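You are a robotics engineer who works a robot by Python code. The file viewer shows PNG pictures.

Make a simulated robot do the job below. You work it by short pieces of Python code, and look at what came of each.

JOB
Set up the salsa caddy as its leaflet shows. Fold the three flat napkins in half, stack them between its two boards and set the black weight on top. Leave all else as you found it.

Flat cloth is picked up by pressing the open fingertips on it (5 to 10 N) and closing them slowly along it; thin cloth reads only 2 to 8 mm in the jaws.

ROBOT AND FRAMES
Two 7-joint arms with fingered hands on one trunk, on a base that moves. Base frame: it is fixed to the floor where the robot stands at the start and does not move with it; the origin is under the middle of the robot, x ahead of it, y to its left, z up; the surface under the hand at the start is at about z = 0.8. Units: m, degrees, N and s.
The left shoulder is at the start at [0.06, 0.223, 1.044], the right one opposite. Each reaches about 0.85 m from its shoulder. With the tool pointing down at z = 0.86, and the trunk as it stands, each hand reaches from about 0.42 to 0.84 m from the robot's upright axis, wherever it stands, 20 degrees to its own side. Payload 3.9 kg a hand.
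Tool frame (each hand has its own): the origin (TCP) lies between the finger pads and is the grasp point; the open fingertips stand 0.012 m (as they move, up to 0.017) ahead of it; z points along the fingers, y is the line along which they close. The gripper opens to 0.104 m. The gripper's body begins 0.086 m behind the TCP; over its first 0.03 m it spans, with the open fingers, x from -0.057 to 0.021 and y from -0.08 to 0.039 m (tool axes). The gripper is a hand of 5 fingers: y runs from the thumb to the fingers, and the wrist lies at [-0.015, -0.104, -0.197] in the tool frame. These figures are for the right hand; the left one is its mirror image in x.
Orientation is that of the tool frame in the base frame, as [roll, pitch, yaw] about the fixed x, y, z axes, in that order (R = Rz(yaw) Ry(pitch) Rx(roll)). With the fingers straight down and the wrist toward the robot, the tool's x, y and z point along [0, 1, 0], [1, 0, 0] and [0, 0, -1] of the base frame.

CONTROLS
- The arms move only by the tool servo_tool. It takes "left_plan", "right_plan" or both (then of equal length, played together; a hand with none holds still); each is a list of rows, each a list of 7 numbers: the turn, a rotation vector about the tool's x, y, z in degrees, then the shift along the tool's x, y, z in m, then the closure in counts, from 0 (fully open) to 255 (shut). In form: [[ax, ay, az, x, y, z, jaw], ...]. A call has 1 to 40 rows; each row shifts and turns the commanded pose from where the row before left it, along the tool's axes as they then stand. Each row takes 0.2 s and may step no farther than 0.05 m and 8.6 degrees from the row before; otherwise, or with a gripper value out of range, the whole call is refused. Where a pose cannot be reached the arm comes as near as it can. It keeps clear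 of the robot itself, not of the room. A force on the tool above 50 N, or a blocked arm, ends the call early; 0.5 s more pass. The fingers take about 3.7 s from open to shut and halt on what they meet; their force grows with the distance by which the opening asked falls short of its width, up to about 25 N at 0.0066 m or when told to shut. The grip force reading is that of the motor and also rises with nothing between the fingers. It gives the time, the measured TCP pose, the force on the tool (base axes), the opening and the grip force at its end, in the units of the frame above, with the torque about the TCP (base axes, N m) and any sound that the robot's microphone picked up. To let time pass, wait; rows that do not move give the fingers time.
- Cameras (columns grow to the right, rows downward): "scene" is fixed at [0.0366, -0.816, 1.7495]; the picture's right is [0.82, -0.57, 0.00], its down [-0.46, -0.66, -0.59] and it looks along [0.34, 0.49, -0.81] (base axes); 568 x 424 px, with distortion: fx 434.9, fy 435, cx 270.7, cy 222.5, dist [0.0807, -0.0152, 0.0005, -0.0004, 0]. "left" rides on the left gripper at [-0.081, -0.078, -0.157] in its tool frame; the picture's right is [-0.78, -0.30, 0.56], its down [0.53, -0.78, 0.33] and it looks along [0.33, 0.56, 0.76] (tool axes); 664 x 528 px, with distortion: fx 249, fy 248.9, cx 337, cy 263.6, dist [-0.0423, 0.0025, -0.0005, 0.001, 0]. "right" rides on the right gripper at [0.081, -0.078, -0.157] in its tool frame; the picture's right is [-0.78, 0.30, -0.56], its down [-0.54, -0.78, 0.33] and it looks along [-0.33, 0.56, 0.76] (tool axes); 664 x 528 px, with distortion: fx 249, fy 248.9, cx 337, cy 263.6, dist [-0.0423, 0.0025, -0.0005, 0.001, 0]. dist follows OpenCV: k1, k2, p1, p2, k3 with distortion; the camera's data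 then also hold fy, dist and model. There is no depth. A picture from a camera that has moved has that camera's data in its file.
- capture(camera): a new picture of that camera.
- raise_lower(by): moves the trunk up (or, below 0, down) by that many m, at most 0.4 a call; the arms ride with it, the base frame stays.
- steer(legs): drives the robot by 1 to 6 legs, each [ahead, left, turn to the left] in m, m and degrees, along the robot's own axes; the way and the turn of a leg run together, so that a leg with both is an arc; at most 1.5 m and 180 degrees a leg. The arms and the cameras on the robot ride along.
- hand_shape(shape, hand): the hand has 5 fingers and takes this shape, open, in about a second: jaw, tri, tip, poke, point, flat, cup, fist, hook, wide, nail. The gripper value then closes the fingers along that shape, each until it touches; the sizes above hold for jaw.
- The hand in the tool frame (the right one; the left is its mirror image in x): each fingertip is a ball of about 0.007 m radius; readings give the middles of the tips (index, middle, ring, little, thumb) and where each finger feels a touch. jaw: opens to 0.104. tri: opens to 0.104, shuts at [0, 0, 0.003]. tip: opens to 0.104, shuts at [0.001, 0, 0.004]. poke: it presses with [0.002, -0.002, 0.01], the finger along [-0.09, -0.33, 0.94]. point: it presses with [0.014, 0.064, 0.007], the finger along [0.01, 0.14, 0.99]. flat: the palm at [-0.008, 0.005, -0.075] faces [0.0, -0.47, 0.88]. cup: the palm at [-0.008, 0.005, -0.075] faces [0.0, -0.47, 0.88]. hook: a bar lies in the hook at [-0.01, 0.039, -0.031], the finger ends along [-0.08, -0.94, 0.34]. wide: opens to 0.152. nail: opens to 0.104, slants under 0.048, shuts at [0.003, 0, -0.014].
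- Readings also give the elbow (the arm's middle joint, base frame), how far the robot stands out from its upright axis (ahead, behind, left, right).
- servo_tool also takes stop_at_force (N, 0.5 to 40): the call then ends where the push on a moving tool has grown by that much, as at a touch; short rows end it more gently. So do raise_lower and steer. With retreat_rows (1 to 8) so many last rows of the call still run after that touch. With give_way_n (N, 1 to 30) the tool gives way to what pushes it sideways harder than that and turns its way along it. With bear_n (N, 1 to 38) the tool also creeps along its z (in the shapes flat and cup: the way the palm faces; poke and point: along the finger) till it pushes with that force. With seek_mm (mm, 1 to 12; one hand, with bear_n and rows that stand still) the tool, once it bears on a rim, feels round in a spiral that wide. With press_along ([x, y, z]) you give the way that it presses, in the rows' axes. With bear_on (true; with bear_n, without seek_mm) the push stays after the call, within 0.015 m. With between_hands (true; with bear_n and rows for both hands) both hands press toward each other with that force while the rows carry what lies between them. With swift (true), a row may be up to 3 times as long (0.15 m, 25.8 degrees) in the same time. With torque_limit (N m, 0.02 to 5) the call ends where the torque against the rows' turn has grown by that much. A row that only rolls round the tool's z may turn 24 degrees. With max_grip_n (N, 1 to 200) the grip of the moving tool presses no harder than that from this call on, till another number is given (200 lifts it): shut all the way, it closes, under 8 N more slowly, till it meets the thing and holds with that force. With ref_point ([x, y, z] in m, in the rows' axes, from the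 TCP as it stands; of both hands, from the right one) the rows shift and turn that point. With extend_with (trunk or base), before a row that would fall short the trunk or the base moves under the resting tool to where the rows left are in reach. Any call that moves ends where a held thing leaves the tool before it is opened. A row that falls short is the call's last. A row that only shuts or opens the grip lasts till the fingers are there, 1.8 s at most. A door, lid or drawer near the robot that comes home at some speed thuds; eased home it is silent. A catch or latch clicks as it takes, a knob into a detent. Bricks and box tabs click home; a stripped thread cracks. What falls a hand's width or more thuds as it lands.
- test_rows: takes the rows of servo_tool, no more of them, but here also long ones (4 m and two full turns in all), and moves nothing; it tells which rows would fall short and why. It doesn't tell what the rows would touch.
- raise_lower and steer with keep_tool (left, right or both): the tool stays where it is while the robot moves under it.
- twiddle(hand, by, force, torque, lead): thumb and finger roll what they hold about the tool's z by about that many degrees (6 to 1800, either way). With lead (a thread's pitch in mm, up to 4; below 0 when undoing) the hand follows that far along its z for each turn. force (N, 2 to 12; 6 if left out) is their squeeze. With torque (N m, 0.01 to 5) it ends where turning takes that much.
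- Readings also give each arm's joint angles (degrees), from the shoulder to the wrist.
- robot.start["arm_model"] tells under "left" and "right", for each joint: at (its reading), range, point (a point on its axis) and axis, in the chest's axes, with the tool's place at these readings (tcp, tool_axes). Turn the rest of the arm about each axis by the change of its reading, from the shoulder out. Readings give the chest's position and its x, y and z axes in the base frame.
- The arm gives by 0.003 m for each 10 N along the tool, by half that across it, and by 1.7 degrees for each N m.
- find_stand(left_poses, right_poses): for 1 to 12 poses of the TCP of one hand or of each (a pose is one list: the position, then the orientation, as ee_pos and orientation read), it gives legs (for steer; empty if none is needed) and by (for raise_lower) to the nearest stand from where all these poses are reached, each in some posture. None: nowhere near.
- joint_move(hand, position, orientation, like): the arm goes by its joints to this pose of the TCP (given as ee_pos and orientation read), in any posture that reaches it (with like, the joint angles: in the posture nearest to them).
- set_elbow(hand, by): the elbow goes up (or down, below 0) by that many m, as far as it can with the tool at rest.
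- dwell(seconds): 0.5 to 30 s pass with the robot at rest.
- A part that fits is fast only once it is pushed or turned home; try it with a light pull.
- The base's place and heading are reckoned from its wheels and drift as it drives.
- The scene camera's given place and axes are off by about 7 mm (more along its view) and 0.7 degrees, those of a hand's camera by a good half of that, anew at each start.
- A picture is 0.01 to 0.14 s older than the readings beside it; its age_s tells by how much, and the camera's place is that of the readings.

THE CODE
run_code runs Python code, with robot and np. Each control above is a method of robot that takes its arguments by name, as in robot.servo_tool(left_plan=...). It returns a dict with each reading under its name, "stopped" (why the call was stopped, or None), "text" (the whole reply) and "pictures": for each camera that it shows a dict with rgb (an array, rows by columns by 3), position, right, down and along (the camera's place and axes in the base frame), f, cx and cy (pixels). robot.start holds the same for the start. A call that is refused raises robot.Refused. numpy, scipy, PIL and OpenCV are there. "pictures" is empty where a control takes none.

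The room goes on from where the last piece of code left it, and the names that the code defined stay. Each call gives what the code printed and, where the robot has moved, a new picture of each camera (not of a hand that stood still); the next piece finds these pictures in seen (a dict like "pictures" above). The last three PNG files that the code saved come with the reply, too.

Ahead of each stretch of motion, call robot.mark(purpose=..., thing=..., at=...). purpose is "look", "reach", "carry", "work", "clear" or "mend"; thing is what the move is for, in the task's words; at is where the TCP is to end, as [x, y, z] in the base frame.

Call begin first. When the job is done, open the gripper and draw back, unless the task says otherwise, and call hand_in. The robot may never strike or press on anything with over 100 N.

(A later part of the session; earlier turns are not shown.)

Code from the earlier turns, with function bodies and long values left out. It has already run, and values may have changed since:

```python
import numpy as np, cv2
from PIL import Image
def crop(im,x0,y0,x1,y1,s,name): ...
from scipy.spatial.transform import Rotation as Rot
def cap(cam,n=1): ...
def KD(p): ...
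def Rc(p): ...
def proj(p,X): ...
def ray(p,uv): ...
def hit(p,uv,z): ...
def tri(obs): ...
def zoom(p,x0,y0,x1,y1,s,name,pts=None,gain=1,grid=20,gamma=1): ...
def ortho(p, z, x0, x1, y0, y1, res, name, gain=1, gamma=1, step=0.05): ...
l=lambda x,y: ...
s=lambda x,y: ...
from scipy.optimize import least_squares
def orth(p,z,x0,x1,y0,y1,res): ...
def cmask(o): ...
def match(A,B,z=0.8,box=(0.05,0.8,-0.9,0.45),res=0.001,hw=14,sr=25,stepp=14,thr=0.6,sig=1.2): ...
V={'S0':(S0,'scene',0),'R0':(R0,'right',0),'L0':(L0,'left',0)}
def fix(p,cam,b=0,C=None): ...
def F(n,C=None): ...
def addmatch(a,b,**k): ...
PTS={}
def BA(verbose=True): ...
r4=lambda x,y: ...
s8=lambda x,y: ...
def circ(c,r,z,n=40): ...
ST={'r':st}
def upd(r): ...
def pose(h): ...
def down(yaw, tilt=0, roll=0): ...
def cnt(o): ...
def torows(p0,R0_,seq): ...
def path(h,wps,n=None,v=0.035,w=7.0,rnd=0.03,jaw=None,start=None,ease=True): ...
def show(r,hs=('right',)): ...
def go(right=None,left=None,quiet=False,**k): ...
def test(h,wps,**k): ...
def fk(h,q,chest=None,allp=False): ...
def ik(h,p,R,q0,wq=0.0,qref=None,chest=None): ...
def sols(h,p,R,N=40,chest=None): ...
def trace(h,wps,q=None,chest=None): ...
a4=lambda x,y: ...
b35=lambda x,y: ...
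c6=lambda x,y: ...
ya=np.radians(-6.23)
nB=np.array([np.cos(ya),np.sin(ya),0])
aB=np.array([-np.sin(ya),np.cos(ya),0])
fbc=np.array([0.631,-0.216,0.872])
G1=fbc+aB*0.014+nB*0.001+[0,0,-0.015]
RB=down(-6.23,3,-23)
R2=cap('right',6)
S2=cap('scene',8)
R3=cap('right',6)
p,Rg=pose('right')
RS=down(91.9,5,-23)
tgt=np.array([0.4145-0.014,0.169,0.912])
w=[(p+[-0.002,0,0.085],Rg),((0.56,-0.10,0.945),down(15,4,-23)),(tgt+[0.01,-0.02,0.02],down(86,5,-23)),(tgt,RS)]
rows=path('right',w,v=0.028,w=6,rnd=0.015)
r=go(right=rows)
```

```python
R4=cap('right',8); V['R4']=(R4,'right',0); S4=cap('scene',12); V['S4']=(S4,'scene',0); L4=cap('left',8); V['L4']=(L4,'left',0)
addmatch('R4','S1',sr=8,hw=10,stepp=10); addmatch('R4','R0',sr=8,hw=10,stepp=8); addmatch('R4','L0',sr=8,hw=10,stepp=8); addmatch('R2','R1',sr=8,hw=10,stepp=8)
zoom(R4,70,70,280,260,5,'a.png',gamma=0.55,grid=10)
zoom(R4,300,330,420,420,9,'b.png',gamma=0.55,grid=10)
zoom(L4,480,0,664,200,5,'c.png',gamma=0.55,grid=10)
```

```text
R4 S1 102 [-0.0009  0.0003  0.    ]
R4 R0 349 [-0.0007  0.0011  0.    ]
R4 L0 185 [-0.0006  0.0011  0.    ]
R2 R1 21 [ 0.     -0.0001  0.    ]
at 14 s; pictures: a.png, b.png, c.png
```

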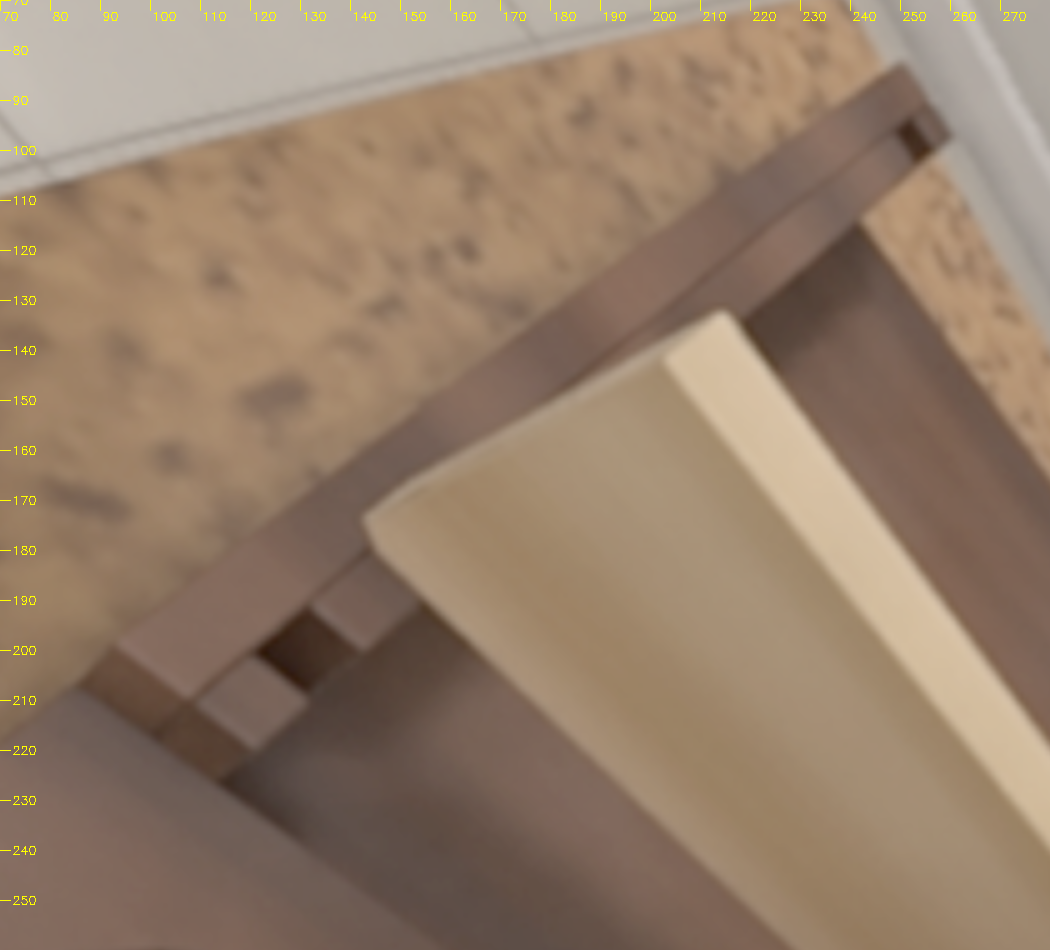

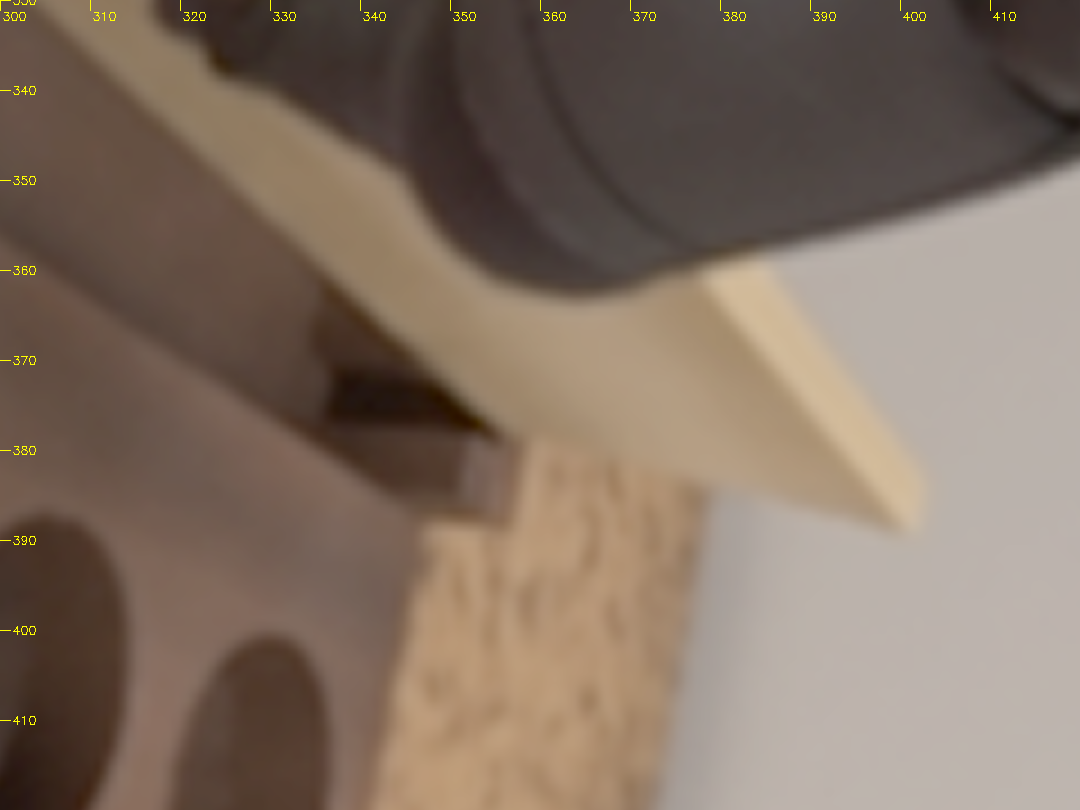

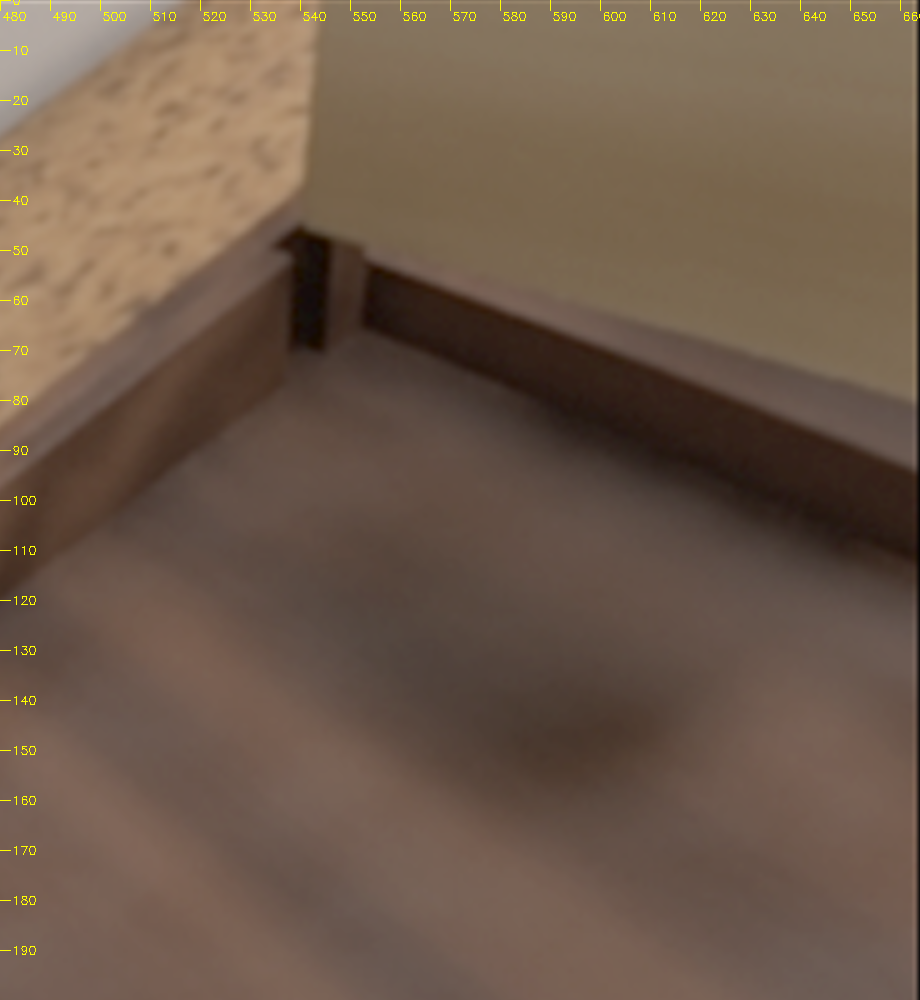

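```python
a5=lambda x,y:(70+x/5,70+y/5); b9=lambda x,y:(300+x/9,330+y/9); c5=lambda x,y:(480+x/5,y/5)
for k in ['farwall back outer top','farwall front outer top']: PTS.pop(k,None)
a35=lambda x,y:(130+x/3.5,80+y/3.5)
PTS['fb left top'].append(('R2',a35(240,215)))
PTS['fb right top']=[('R2',a35(1004,1056)),('S0',s8(869,692))]
PTS['near back outer']=[('R4',a5(902,62)),('L0',l(707,1062))]
BA()
def panel(items,name,cols=2):
    ims=[]
    for (v,z,box,res) in items:
        o=ortho(F(v),z,*box,res,None,gamma=0.55,step=0.01 if box[1]-box[0]<0.1 else 0.02); cv2.putText(o,'%s z=%.3f'%(v,z),(40,o.shape[0]-8),0,0.5,(255,255,255),1); ims.append(o)
    h=max(i.shape[0] for i in ims); w=max(i.shape[1] for i in ims); rows=-(-len(ims)//cols); O=np.zeros((h*rows,w*cols,3),np.uint8)
    for k,i in enumerate(ims): O[k//cols*h:k//cols*h+i.shape[0],k%cols*w:k%cols*w+i.shape[1]]=i
    Image.fromarray(O).save(name)
zw=0.845
panel([('R4',zw,(0.24,0.28,0.145,0.195),0.0001),('R4',zw,(0.24,0.28,0.315,0.365),0.0001),('R0',zw,(0.55,0.59,0.15,0.2),0.0001),('L0',zw,(0.24,0.28,0.315,0.365),0.0001),('L0',zw,(0.55,0.59,0.15,0.2),0.0001),('R4',zw,(0.55,0.59,0.15,0.2),0.0001),('R0',zw,(0.55,0.59,0.32,0.37),0.0001),('L0',zw,(0.55,0.59,0.32,0.37),0.0001)],'a.png',cols=2)
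```

```text
R0 L0 120 mean [-0.24   -0.2301] mad [0.0835 0.0686]
R0 S0 64 mean [-0.0471 -0.0809] mad [0.2243 0.2176]
L0 S0 43 mean [-0.0564 -0.1094] mad [0.262  0.3215]
R1 R0 21 mean [-0.2629 -0.3263] mad [0.3288 0.3434]
R1 S1 242 mean [0.3516 0.1801] mad [0.1844 0.3606]
R0 S1 71 mean [ 0.0157 -0.1405] mad [0.1997 0.317 ]
L0 S1 35 mean [0.017 0.135] mad [0.2246 0.3518]
R4 S1 102 mean [-0.0855 -0.016 ] mad [0.1681 0.3415]
R4 R0 349 mean [ 0.0062 -0.1443] mad [0.1705 0.1962]
R4 L0 185 mean [0.0579 0.0533] mad [0.2056 0.1334]
R2 R1 21 mean [-0.2105  0.9821] mad [0.6766 1.5425]
mid wall back top inner [0.5595 0.3433 0.8452] [array([-0.1,  0.7]), array([-0.4, -0.2])]
mid wall front bot inner [0.5639 0.1793 0.8185] [array([ 0. , -0.4]), array([0.4, 0.2])]
hole5 [0.5516 0.1168 0.8321] [array([0.2, 0.1]), array([-0.6, -0.1]), array([-0.1,  0.1])]
hole3 [0.4398 0.1145 0.8305] [array([ 0.7, -0.6]), array([-0.2,  0. ])]
hole2 [0.3678 0.1115 0.8314] [array([ 0.8, -0.8]), array([-0.2, -0. ])]
green knob [ 0.4957 -0.1958  0.8389] [array([ 0.1, -0. ]), array([-0.1,  0. ]), array([-0. , -0.1])]
blue knob [ 0.4881 -0.2593  0.8397] [array([-0.1, -0.3]), array([-0., -0.]), array([0.2, 0.4])]
pink corner [ 0.4254 -0.2466  0.8041] [array([-0. ,  0.6]), array([ 0.3, -0.1]), array([-0.4,  0.2])]
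teal corner [ 0.4254 -0.2879  0.8032] [array([0. , 0.2]), array([ 0., -0.]), array([ 0.1, -0.2])]
mat corner [ 0.4315 -0.4044  0.8092] [array([-0.1,  0.5]), array([ 0.1, -0.1]), array([ 0.1, -0.2])]
yellow knob [ 0.5043 -0.1156  0.8401] [array([0.1, 0.2]), array([-0. , -0.3])]
fb left top [ 0.6488 -0.0622  0.8719] [array([-0. ,  0.1]), array([ 0. , -0.1]), array([-0.3,  0.1])]
bb left top [ 0.6872 -0.0667  0.8724] [array([-0.3,  0.3]), array([ 0.1, -0.1])]
weight knob [ 0.4787 -0.3489  0.8406] [array([-0.1,  0.3]), array([ 0.1, -0.1])]
teal c2 [ 0.3928 -0.5332  0.8051] [array([-0.3,  0.7]), array([ 0.4, -0.2])]
purple c [ 0.3928 -0.5772  0.8025] [array([-0.2,  0.5]), array([ 0.3, -0.1])]
fb right top [ 0.6152 -0.3698  0.8722] [array([-0.1,  0.1]), array([ 0. , -0.1])]
near back outer [0.2461 0.3513 0.8465] [array([-0.,  0.]), array([-0.,  0.])]
{'scene': array([-0.0011, -0.0046,  0.0018,  0.006 , -0.0105,  0.0068]), 'right': array([ 0.0018, -0.0019, -0.0077,  0.0009,  0.    ,  0.0008]), 'left': array([-0.0016, -0.0015,  0.0025,  0.002 , -0.0051,  0.0085]), 'zc': np.float64(0.8023330905909227), 'base': {0: array([0., 0., 0.])}}
sd [0.0008 0.0009 0.0008 0.0005 0.0006 0.0004 0.0005 0.0002 0.0004 0.0005 0.0004 0.0004 0.0007 0.0007 0.0008 0.0014 0.0012 0.0009 0.0008]
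at 14 s; pictures: a.png
```

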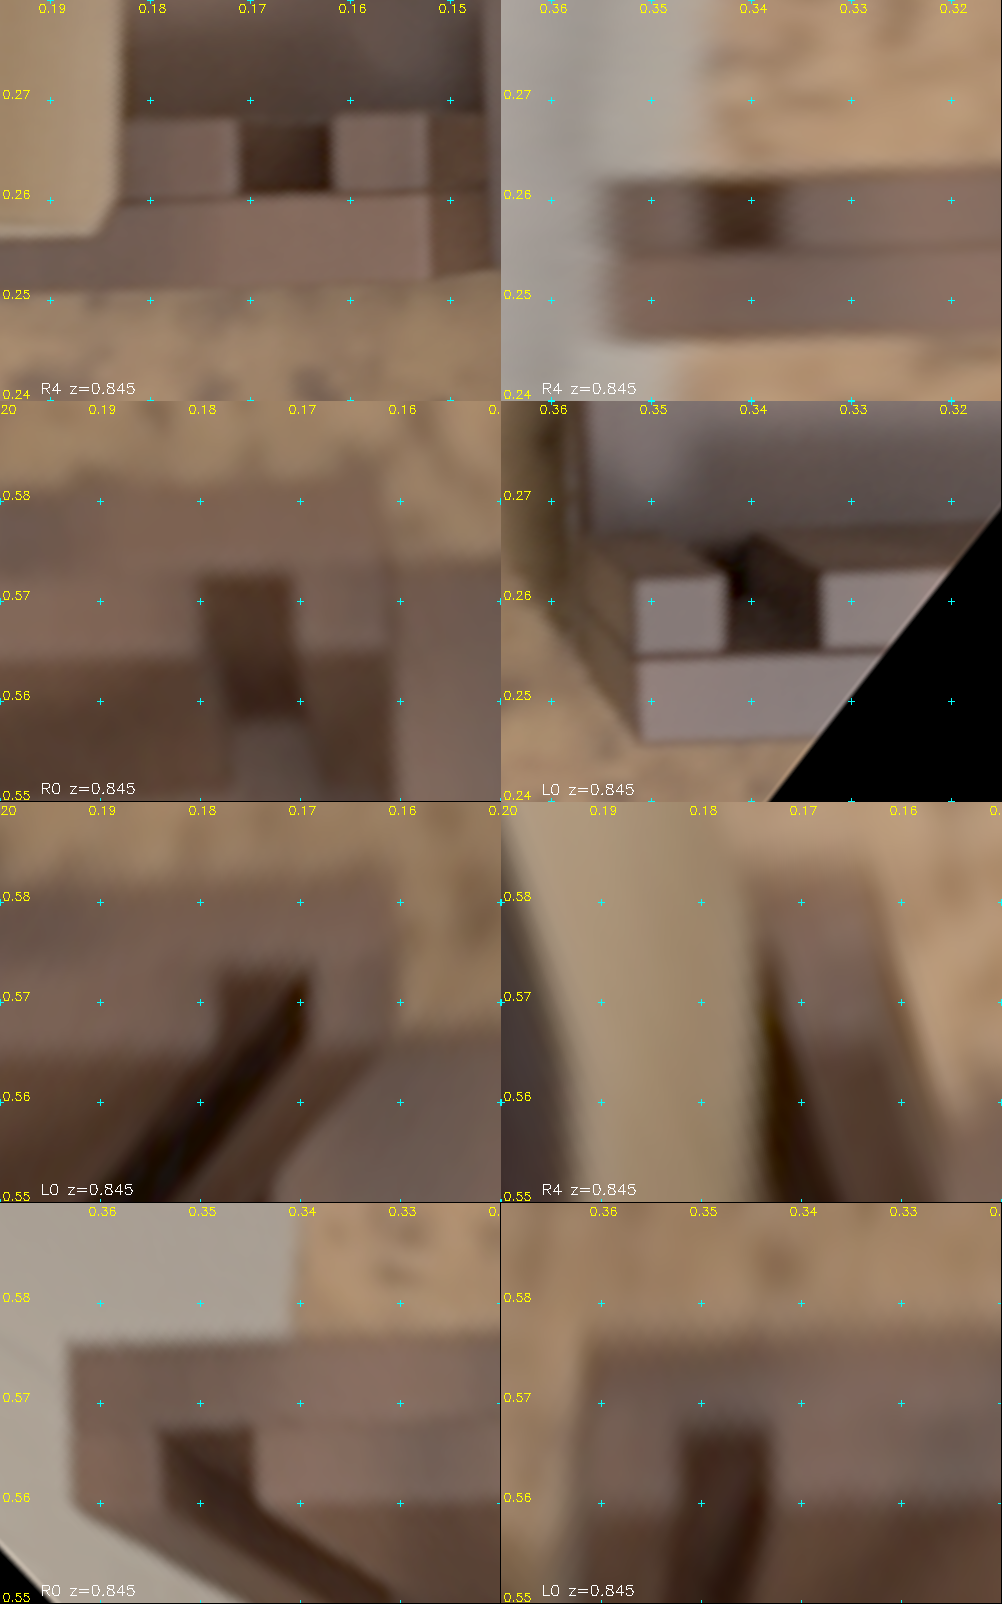

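```python
from scipy.ndimage import map_coordinates,gaussian_filter
def edgepts(p,A,B,n=10,sr=2.5,sig=0.7,cont=3):
    im=np.stack([gaussian_filter(p['rgb'][...,c].astype(float)**0.6*9,sig) for c in range(3)],0)
    A=np.array(A,float);B=np.array(B,float); d=(B-A)/np.linalg.norm(B-A); nn=np.array([-d[1],d[0]]); ts=np.arange(-sr-1,sr+1.01,0.1); out=[]
    for u in np.linspace(0,1,n):
        c=A+(B-A)*u; prof=0
        for k in np.linspace(-1,1,cont):
            q=c+d*k+ts[:,None]*nn; prof=prof+np.array([map_coordinates(im[ch],[q[:,1],q[:,0]],order=3,prefilter=True,mode='nearest') if False else map_coordinates(im[ch],[q[:,1],q[:,0]],order=1,mode='nearest') for ch in range(3)])
        g=np.linalg.norm(prof[:,10:]-prof[:,:-10],axis=0); tt=ts[5:-5]; i=g.argmax()
        if 2<i<len(g)-3:
            w=np.clip(g-0.7*g[i],0,None)*(abs(tt-tt[i])<1.2); out.append(c+nn*(w@tt/w.sum()))
    return np.array(out).reshape(-1,2)
def lineres(p,uv,A,B):
    n=np.cross(A-p['position'],B-p['position']); n/=np.linalg.norm(n); return ray(p,uv)@n*p['f']
# board frame: X along length (+ = near end), Y thickness (+ = finger side), Z down; origin top centre
def bedge(name,L,H,T):
    # name like 'top-', 'bot+', 'near-', 'far+', 'neartop','fartop'
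    if name=='neartop': return (L/2,-T/2,0),(L/2,T/2,0)
    if name=='fartop': return (-L/2,-T/2,0),(-L/2,T/2,0)
    y=T/2*(1 if name[-1]=='+' else -1); k=name[:-1]
    return {'top':((L/2,y,0),(-L/2,y,0)),'bot':((L/2,y,H),(-L/2,y,H)),'near':((L/2,y,0),(L/2,y,H)),'far':((-L/2,y,0),(-L/2,y,H))}[k]
DIM=[0.3095,0.064,0.008]
def fitboard(E,p0,R0_,free=True):
    def un(x): return p0+x[:3],Rot.from_rotvec(x[3:6])*R0_,np.array(DIM)+x[6:9]
    def f(x,rep=False):
        p,R,d=un(x); r=[x[6:9]/(np.array([0.0005,0.002,0.0004]) if free else 1e-5),x[:6]/0.2]
        for v,name,uv in E:
            if len(uv)==0: continue
            A,B=[p+R.apply(q) for q in bedge(name,*d)]; e=lineres(F(v),uv,A,B); r.append(e/0.3/len(e)**.5*2)
            if rep: print('  ',v,name,len(e),round(e.mean(),2),round(e.std(),2))
        return np.concatenate(r)
    o=least_squares(f,np.zeros(9),x_scale=0.003,loss='soft_l1'); f(o.x,True); p,R,d=un(o.x)
    print('dims',d,'sd',np.sqrt(np.diag(np.linalg.inv(o.jac.T@o.jac))))
    return p,R,d
def brep(p,R,d):
    print('near bot',p+R.apply([d[0]/2,0,d[1]]),'far bot',p+R.apply([-d[0]/2,0,d[1]]),'\nnear top',p+R.apply([d[0]/2,0,0]),'far top',p+R.apply([-d[0]/2,0,0]),'down',R.apply([0,0,1]))
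E=[('R4','top-',edgepts(R4,a5(690,392),a5(1040,835))),('R4','top+',edgepts(R4,a5(745,335),a5(1040,722))),
   ('R4','bot-',edgepts(R4,a5(400,574),a5(785,942))),('R4','bot-',edgepts(R4,b9(60,22),b9(480,417))),
   ('R4','top-',edgepts(R4,b9(715,290),b9(880,505),sr=1.5)),('R4','top+',edgepts(R4,b9(775,278),b9(905,452),sr=1.5)),
   ('R4','far-',edgepts(R4,b9(735,491),b9(870,527))),('R4','near+',edgepts(R4,a5(440,468),a5(640,355),sr=2)),('R4','neartop',edgepts(R4,a5(675,337),a5(710,316),n=4)),
   ('L4','far+',edgepts(L4,c5(317,15),c5(305,160))),('L4','bot+',edgepts(L4,c5(480,277),c5(905,398)))]
p,Rt=pose('right')
bp,bR,bd=fitboard(E,np.array([0.415,0.169,0.927]),down(91.9,5,0)); brep(bp,bR,bd)
def bpts(p,R,d,n=40):
    return np.concatenate([p+R.apply(np.linspace(*bedge(k,*d),n if k[:3] in('top','bot') else 8)) for k in('top+','top-','bot-','bot+','near-','far-','near+','far+')])
zoom(F('S4'),120,70,250,160,8,'a.png',pts=bpts(bp,bR,bd),gamma=0.7,grid=10)
zoom(F('R4'),120,110,420,410,4,'b.png',pts=bpts(bp,bR,bd),gamma=0.7)
```

```text
R4 top- 10 0.05 0.03
   R4 top+ 10 -0.06 0.04
   R4 bot- 10 0.0 0.11
   R4 bot- 10 0.02 0.16
   R4 top- 10 0.02 0.04
   R4 top+ 10 0.02 0.11
   R4 far- 10 0.1 0.14
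   R4 near+ 10 -0.11 0.11
   R4 neartop 4 -0.19 0.41
   L4 far+ 10 -0.07 0.07
   L4 bot+ 8 0.02 0.06
dims [0.3077 0.0609 0.0082] sd [0.0002 0.0005 0.0005 0.0076 0.0023 0.0018 0.0004 0.0006 0.0002]
near bot [0.2578 0.1684 0.8771] far bot [0.5644 0.175  0.8519] 
near top [0.2629 0.1612 0.9373] far top [0.5695 0.1678 0.9121] down [-0.0839  0.1184 -0.9894]
at 14 s; pictures: a.png, b.png
```

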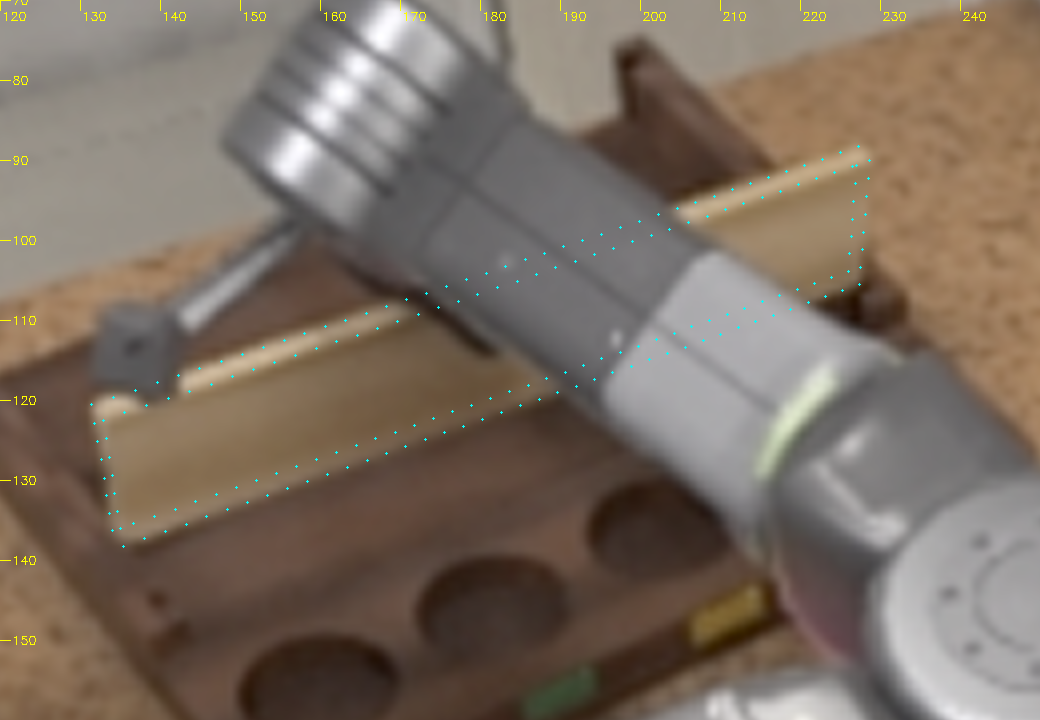

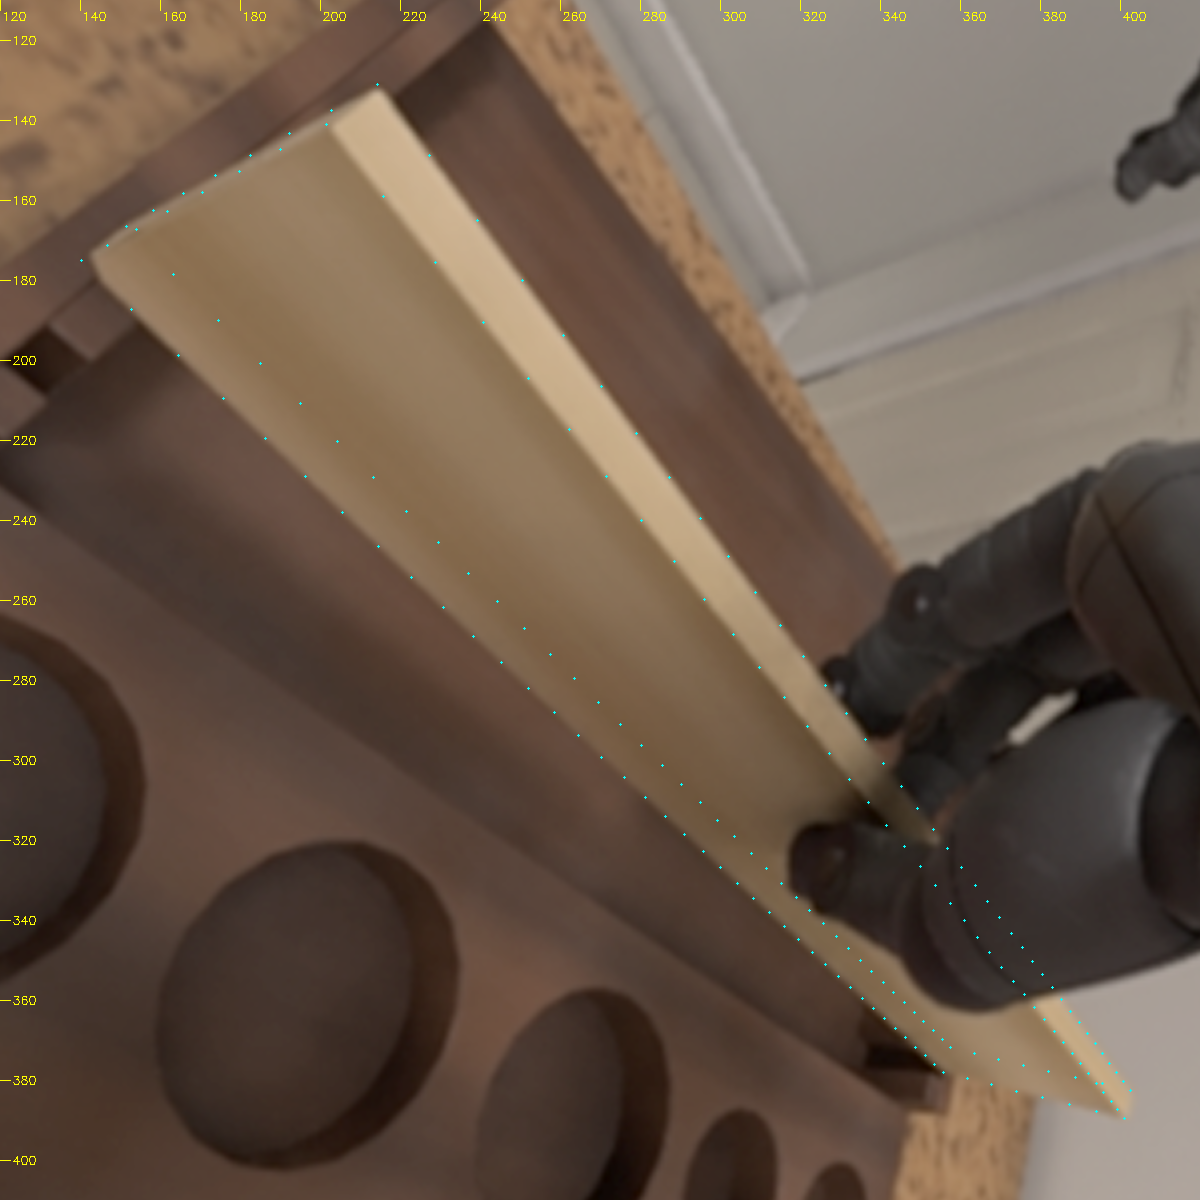

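```python
def track(v,bp,bR,bd,spec,sr=2.5):
    E=[]; q=F(v)
    for name,u0,u1 in spec:
        A,B=[bp+bR.apply(x) for x in bedge(name,*bd)]; pts=[]
        us=np.linspace(u0,u1,4)
        for a,b in zip(us[:-1],us[1:]):
            ua,ub=proj(q,A+(B-A)*a),proj(q,A+(B-A)*b)
            if min(ua.min(),ub.min())<3 or max(ua[0],ub[0])>q['rgb'].shape[1]-4 or max(ua[1],ub[1])>q['rgb'].shape[0]-4: continue
            pts.append(edgepts(q,ua,ub,n=4,sr=sr if not(name[:3]=='top' and u0>0.6) else min(sr,1.5)))
        if pts: E.append((v,name,np.concatenate(pts)))
    return E
RSPEC=[('top-',0.03,0.4),('top+',0.03,0.36),('bot-',0.05,0.45),('bot-',0.55,0.85),('top-',0.78,0.95),('top+',0.8,0.95),('far-',0.1,0.55),('neartop',0.25,0.75)]
def boardtarget(sn,sf,zbot,pitch=0,lean=0):
    sn=np.array(sn);sf=np.array(sf); c=(sn+sf)/2; yaw=np.degrees(np.arctan2(*(sf-sn)[::-1]))+90
    R=down(yaw,lean,pitch); return np.r_[c,zbot]-R.apply([0,0,DIM[1]]),R
def toolfor(bp,bR,tp,tR):
    p,Rt=pose('right'); D=tR*bR.inv(); return tp+D.apply(p-bp),D*Rt
DIM=[0.3085,0.061,0.008]
SF=((0.2607,0.1660),(0.5720,0.1753)); SB=((0.2550,0.3381),(0.5664,0.3481)); ZW=0.8465
V['R5']=(cap('right',4),'right',0);V['L5']=(cap('left',4),'left',0)
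E=track('R5',bp,bR,bd,RSPEC+[('near+',0.15,0.75)])+track('L5',bp,bR,bd,[('far+',0.4,0.85),('bot+',0.7,0.92)])
bp,bR,bd=fitboard(E,bp,bR); brep(bp,bR,bd)
tp,tR=boardtarget(*SF,ZW+0.0075,pitch=1.2); brep(tp,tR,bd)
T=toolfor(bp,bR,tp,tR); print(T[0],T[1].as_euler('xyz',degrees=True))
test('right',[T,(T[0]+[0,0,-0.036],T[1])])
```

```text
R5 top- 12 0.02 0.09
   R5 top+ 12 -0.12 0.12
   R5 bot- 12 0.03 0.11
   R5 bot- 12 -0.05 0.07
   R5 top- 12 0.04 0.03
   R5 top+ 12 0.09 0.02
   R5 far- 12 0.07 0.12
   R5 neartop 12 -0.16 0.34
   R5 near+ 12 -0.16 0.12
   L5 far+ 12 -0.07 0.09
   L5 bot+ 6 0.0 0.07
dims [0.3077 0.0606 0.0082] sd [0.0002 0.0006 0.0006 0.0078 0.0025 0.0019 0.0004 0.0006 0.0002]
near bot [0.2578 0.1687 0.8769] far bot [0.5644 0.1749 0.8521] 
near top [0.2628 0.1617 0.9369] far top [0.5694 0.1679 0.9121] down [-0.0825  0.1157 -0.9899]
near bot [0.2626 0.1661 0.8576] far bot [0.5701 0.1752 0.8512] 
near top [0.2639 0.1661 0.9182] far top [0.5714 0.1753 0.9118] down [-0.0209 -0.0006 -0.9998]
[0.4041 0.1738 0.9012] [-177.9625   26.5967 -176.2772]
every row is in reach
right fingertips at the last pose, as now bent (base frame): [[0.396, 0.177, 0.858], [0.416, 0.178, 0.867], [0.43, 0.178, 0.878], [0.437, 0.179, 0.895], [0.406, 0.161, 0.863]]
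at 14 s; pictures: scene
```

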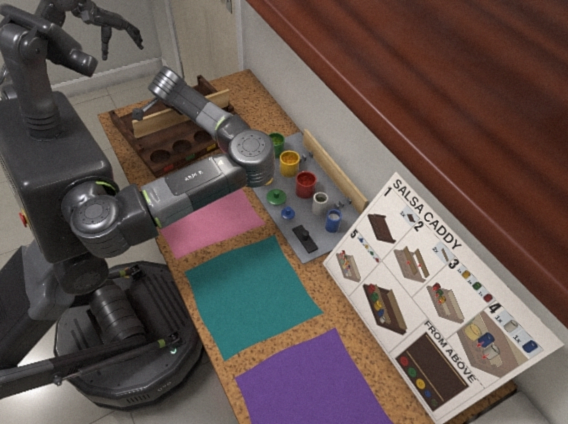

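```python
def held(bp,bR):
    p,Rt=pose('right'); return Rt.inv().apply(bp-p),Rt.inv()*bR
def unheld(H):
    p,Rt=pose('right'); return p+Rt.apply(H[0]),Rt*H[1]
HB=held(bp,bR)
robot.mark(purpose='carry',thing='first board',at=T[0].tolist())
r=go(right=path('right',[T],n=4))
V['R6']=(cap('right',4),'right',0);V['L6']=(cap('left',4),'left',0)
bp,bR=unheld(HB); brep(bp,bR,bd)
E=track('R6',bp,bR,bd,RSPEC+[('near+',0.15,0.75)])+track('L6',bp,bR,bd,[('far+',0.4,0.85),('bot+',0.7,0.92)])
bp,bR,bd=fitboard(E,bp,bR); brep(bp,bR,bd)
zoom(F('R6'),100,110,280,240,6,'a.png',pts=bpts(bp,bR,bd),gamma=0.6,grid=10)
zoom(F('L6'),500,0,620,100,8,'b.png',pts=bpts(bp,bR,bd),gamma=0.6,grid=10)
```

```text
t 15.3 stopped None
right [0.4048, 0.1735, 0.9009] [-178.2, 26.7, -176.7] F [0.5, -0.2, -0.5] T [0.0, 0.1, 0.05] open 0.0015 grip 19.9 
  q [107.5, 4.7, -88.6, 108.5, -115.2, 59.5, -168.8] elb [0.385, -0.23, 1.088]
  | right_touch: [[0.008, 0.0026, 0.0016], [-0.0106, 0.0, 0.0024], [-0.0273, -0.0023, -0.001], -, [-0.0008, -0.0078, 0.003]]
  | right joints allow a turn about the tool's z of: [100.0, 0.0]
near bot [0.2633 0.1668 0.8571] far bot [0.5708 0.1743 0.8511] 
near top [0.2645 0.1666 0.9177] far top [0.572  0.1741 0.9117] down [-0.0194  0.0033 -0.9998]
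   R6 top- 6 0.4 0.79
   R6 top+ 8 -0.38 1.1
   R6 bot- 7 -0.05 1.64
   R6 bot- 2 -0.67 2.07
   R6 top- 12 -0.16 0.74
   R6 top+ 1 0.54 0.0
   R6 far- 9 0.16 1.3
   R6 neartop 12 -0.3 0.09
   R6 near+ 6 -0.53 0.07
   L6 far+ 9 -0.03 0.93
   L6 bot+ 12 0.03 0.17
dims [0.308  0.0588 0.0078] sd [0.0003 0.0011 0.0014 0.0176 0.0065 0.005  0.0006 0.0009 0.0003]
near bot [0.2647 0.1703 0.8507] far bot [0.5727 0.1727 0.8495] 
near top [0.2649 0.1733 0.9095] far top [0.5729 0.1757 0.9083] down [-0.0034 -0.0502 -0.9987]
at 15 s; pictures: scene, right, a.png, b.png
```

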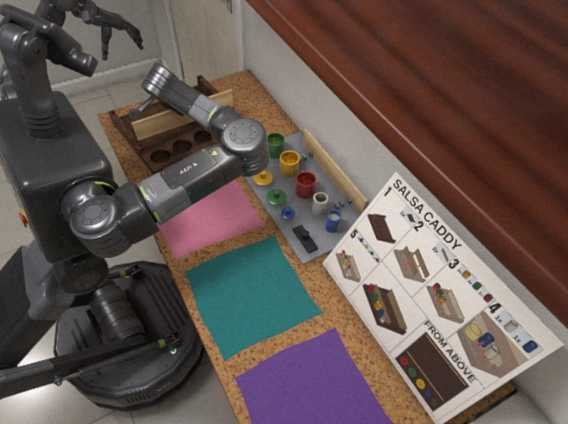

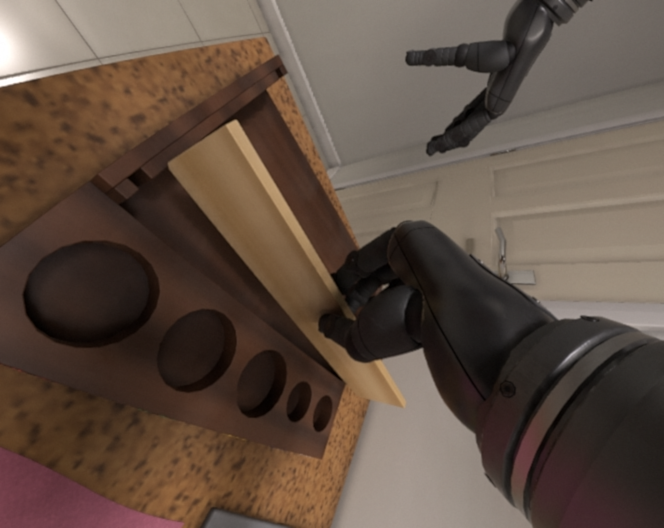

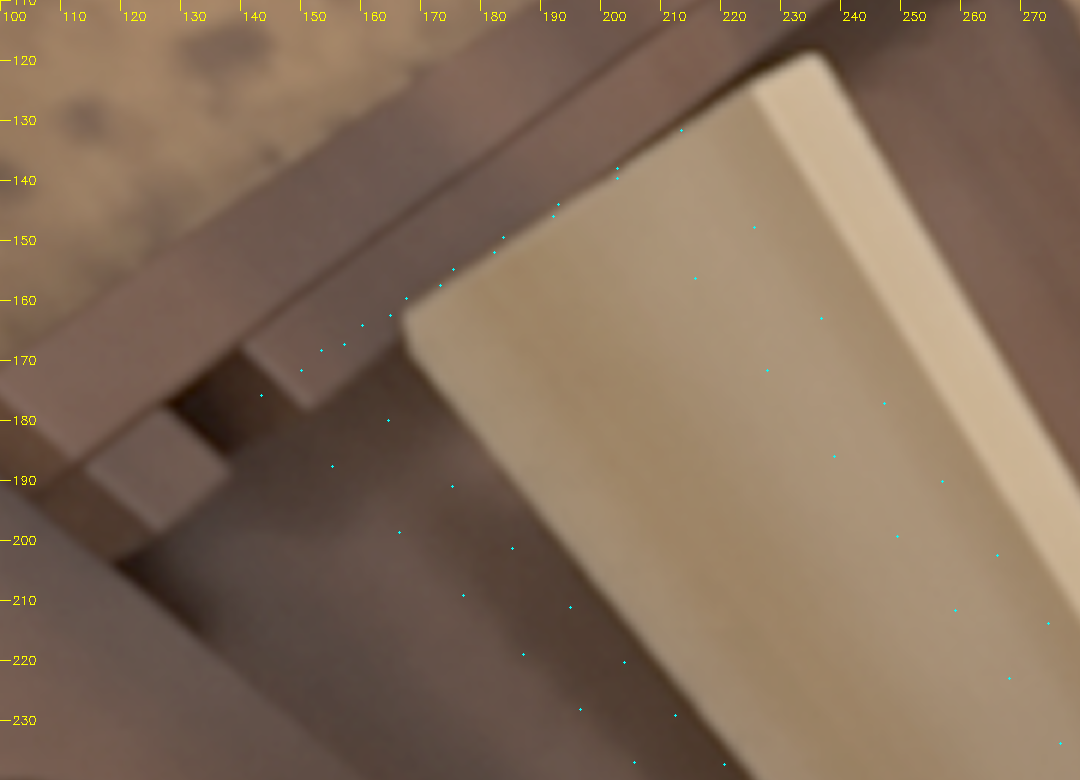

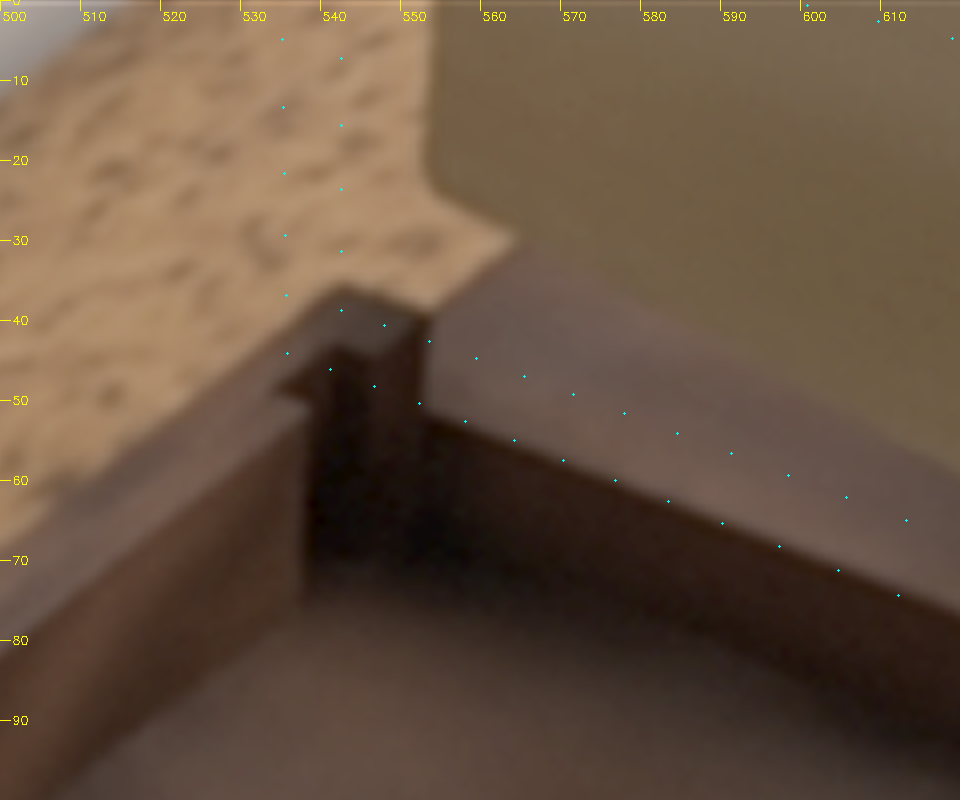

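```python
print(ST['r']['right_fingertips'])
a6=lambda x,y:(100+x/6,110+y/6); l8=lambda x,y:(500+x/8,y/8)
R6=V['R6'][0];L6=V['L6'][0]
E=[('R6','top-',edgepts(R6,a6(770,120),a6(1070,585))),('R6','top+',edgepts(R6,a6(835,80),a6(1070,480))),('R6','bot-',edgepts(R6,a6(425,375),a6(745,765))),('R6','near-',edgepts(R6,a6(430,298),a6(730,104))),
('L6','far+',edgepts(L6,l8(435,15),l8(426,150))),('L6','bot+',edgepts(L6,l8(450,200),l8(950,467)))]
bp0,bR0=unheld(HB); bR0=Rot.from_rotvec([0,0,-0.13])*bR0
bp,bR,bd=fitboard(E,bp0,bR0,free=False); brep(bp,bR,bd)
for it in range(2):
    E=track('R6',bp,bR,bd,RSPEC+[('near-',0.15,0.75)],sr=3)+track('L6',bp,bR,bd,[('far+',0.5,0.85),('bot+',0.7,0.92)])
    bp,bR,bd=fitboard(E,bp,bR); brep(bp,bR,bd)
zoom(F('R6'),120,110,420,420,3.5,'b.png',pts=bpts(bp,bR,bd),gamma=0.7)
r=upd(robot.dwell(seconds=1.0)); show(r); print(r['right_fingertips'])
q=cap('right',2); print(np.abs(q['rgb'].astype(int)-R6['rgb']).max(2)[100:420,150:410].mean())
```

```text
[[0.0095, 0.0073, 0.0039], [-0.0115, 0.0053, 0.004], [-0.0272, 0.0034, -0.0008], [-0.0419, 0.0033, -0.0122], [0.0011, -0.0105, 0.0031]]
   R6 top- 10 0.12 0.03
   R6 top+ 10 -0.16 0.05
   R6 bot- 10 0.04 0.06
   R6 near- 10 -0.01 0.16
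   L6 far+ 10 -0.01 0.04
   L6 bot+ 10 -0.06 0.26
dims [0.3085 0.061  0.008 ] sd [0.0001 0.0006 0.0005 0.007  0.0034 0.0026 0.     0.     0.    ]
near bot [0.2661 0.1838 0.8532] far bot [0.5731 0.1538 0.8574] 
near top [0.2654 0.1847 0.9142] far top [0.5724 0.1546 0.9184] down [ 0.0124 -0.0141 -0.9998]
   R6 top- 12 -0.02 0.28
   R6 top+ 12 -0.09 0.13
   R6 bot- 12 0.01 0.07
   R6 bot- 12 0.02 0.17
   R6 top- 12 0.07 0.03
   R6 top+ 12 0.03 0.03
   R6 far- 12 0.07 0.09
   R6 neartop 12 -0.14 0.02
   R6 near- 12 -0.17 0.1
   L6 far+ 4 0.01 0.05
   L6 bot+ 11 0.03 0.25
dims [0.3084 0.0606 0.0084] sd [0.0002 0.0007 0.0007 0.0108 0.0026 0.0029 0.0003 0.0007 0.0002]
near bot [0.2664 0.1851 0.8513] far bot [0.5731 0.1533 0.8579] 
near top [0.2653 0.1871 0.9118] far top [0.572  0.1553 0.9184] down [ 0.0182 -0.0323 -0.9993]
   R6 top- 12 -0.03 0.36
   R6 top+ 12 -0.09 0.13
   R6 bot- 12 0.01 0.06
   R6 bot- 12 0.02 0.17
   R6 top- 12 0.06 0.03
   R6 top+ 12 0.04 0.03
   R6 far- 12 0.07 0.09
   R6 neartop 12 -0.13 0.02
   R6 near- 12 -0.16 0.1
   L6 far+ 4 0.01 0.04
   L6 bot+ 11 0.02 0.25
dims [0.3084 0.0605 0.0084] sd [0.0002 0.0007 0.0007 0.0108 0.0026 0.0029 0.0003 0.0007 0.0002]
near bot [0.2664 0.1851 0.8513] far bot [0.573  0.1533 0.8579] 
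near top [0.2653 0.1871 0.9118] far top [0.5719 0.1553 0.9184] down [ 0.0182 -0.0324 -0.9993]
t 16.3 stopped None
right [0.4047, 0.1741, 0.9012] [-178.2, 26.7, -176.7] F [0.3, -0.2, -0.7] T [0.01, 0.07, 0.04] open 0.0015 grip 20.0 
  q [107.6, 4.6, -88.6, 108.4, -115.1, 59.5, -168.8] elb [0.385, -0.23, 1.088]
  | right_touch: [[0.009, 0.0021, 0.0029], [-0.0104, -0.0002, 0.0032], [-0.0269, -0.0021, -0.0014], -, [-0.0002, -0.0074, 0.0024]]
[[0.0095, 0.0073, 0.0039], [-0.0115, 0.0053, 0.004], [-0.0272, 0.0034, -0.0008], [-0.0419, 0.0033, -0.0122], [0.0011, -0.0105, 0.0031]]
4.176526442307693
at 16 s; pictures: scene, b.png
```

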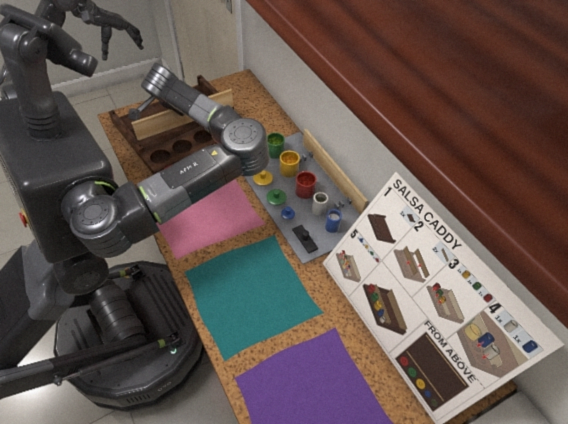

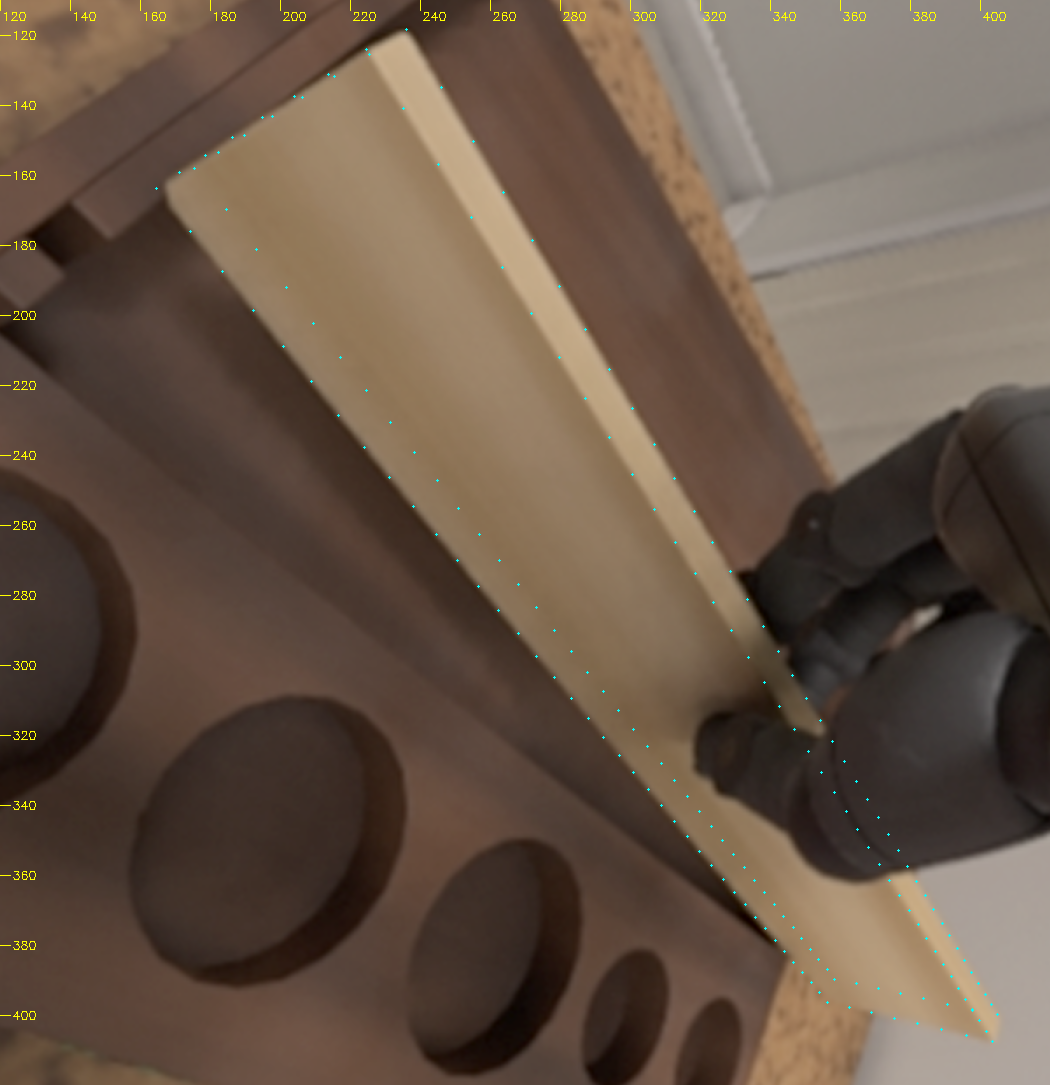

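```python
DIM=[0.3084,0.0606,0.0083]
V['R7']=(cap('right',4),'right',0);V['L7']=(cap('left',4),'left',0)
E=track('R7',bp,bR,bd,RSPEC+[('near-',0.15,0.75)],sr=3)+track('L7',bp,bR,bd,[('far+',0.5,0.85),('bot+',0.7,0.92)])
bp,bR,bd=fitboard(E,bp,bR); brep(bp,bR,bd)
qn=np.array(ST['r']['right_joint angles'])
for pitch,lean,zb_ in [(-1.2,0,ZW+0.007),(-1.2,2,ZW+0.007),(-3,2,ZW+0.011),(-5,2,ZW+0.016),(0,0,0.82)]:
    tp,tR=boardtarget(*SF,zb_,pitch=pitch,lean=lean); T=toolfor(bp,bR,tp,tR)
    q,e=ik('right',*T,qn,wq=0.005); print(pitch,lean,np.round(q),round(e,2))
    rows=path('right',[T],n=4); print(robot.test_rows(right_plan=rows)['text'].split('\n')[0])
```

```text
R7 top- 12 -0.04 0.32
   R7 top+ 12 -0.07 0.13
   R7 bot- 12 0.02 0.07
   R7 bot- 12 0.03 0.17
   R7 top- 12 0.03 0.04
   R7 top+ 12 0.07 0.03
   R7 far- 12 0.04 0.1
   R7 neartop 12 -0.13 0.03
   R7 near- 12 -0.14 0.08
   L7 far+ 4 0.06 0.03
   L7 bot+ 12 0.03 0.25
dims [0.3085 0.0603 0.0085] sd [0.0002 0.0007 0.0007 0.0107 0.0025 0.0029 0.0003 0.0006 0.0002]
near bot [0.2662 0.1857 0.8515] far bot [0.573  0.154  0.8582] 
near top [0.2651 0.1878 0.9118] far top [0.572  0.1561 0.9184] down [ 0.0181 -0.035  -0.9992]
-1.2 0 [ 119.    6. -101.  109. -107.   40. -172.] 0.0
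every row is in reach
-1.2 2 [ 115.    8.  -98.  110. -110.   42. -172.] 0.0
every row is in reach
-3 2 [ 113.    9.  -95.  111. -114.   46. -172.] 0.0
every row is in reach
-5 2 [ 110.    9.  -92.  113. -117.   50. -172.] 0.0
every row is in reach
0 0 [ 113.    7. -101.  109. -112.   41. -172.] 0.0
every row is in reach
at 16 s; pictures: scene
```

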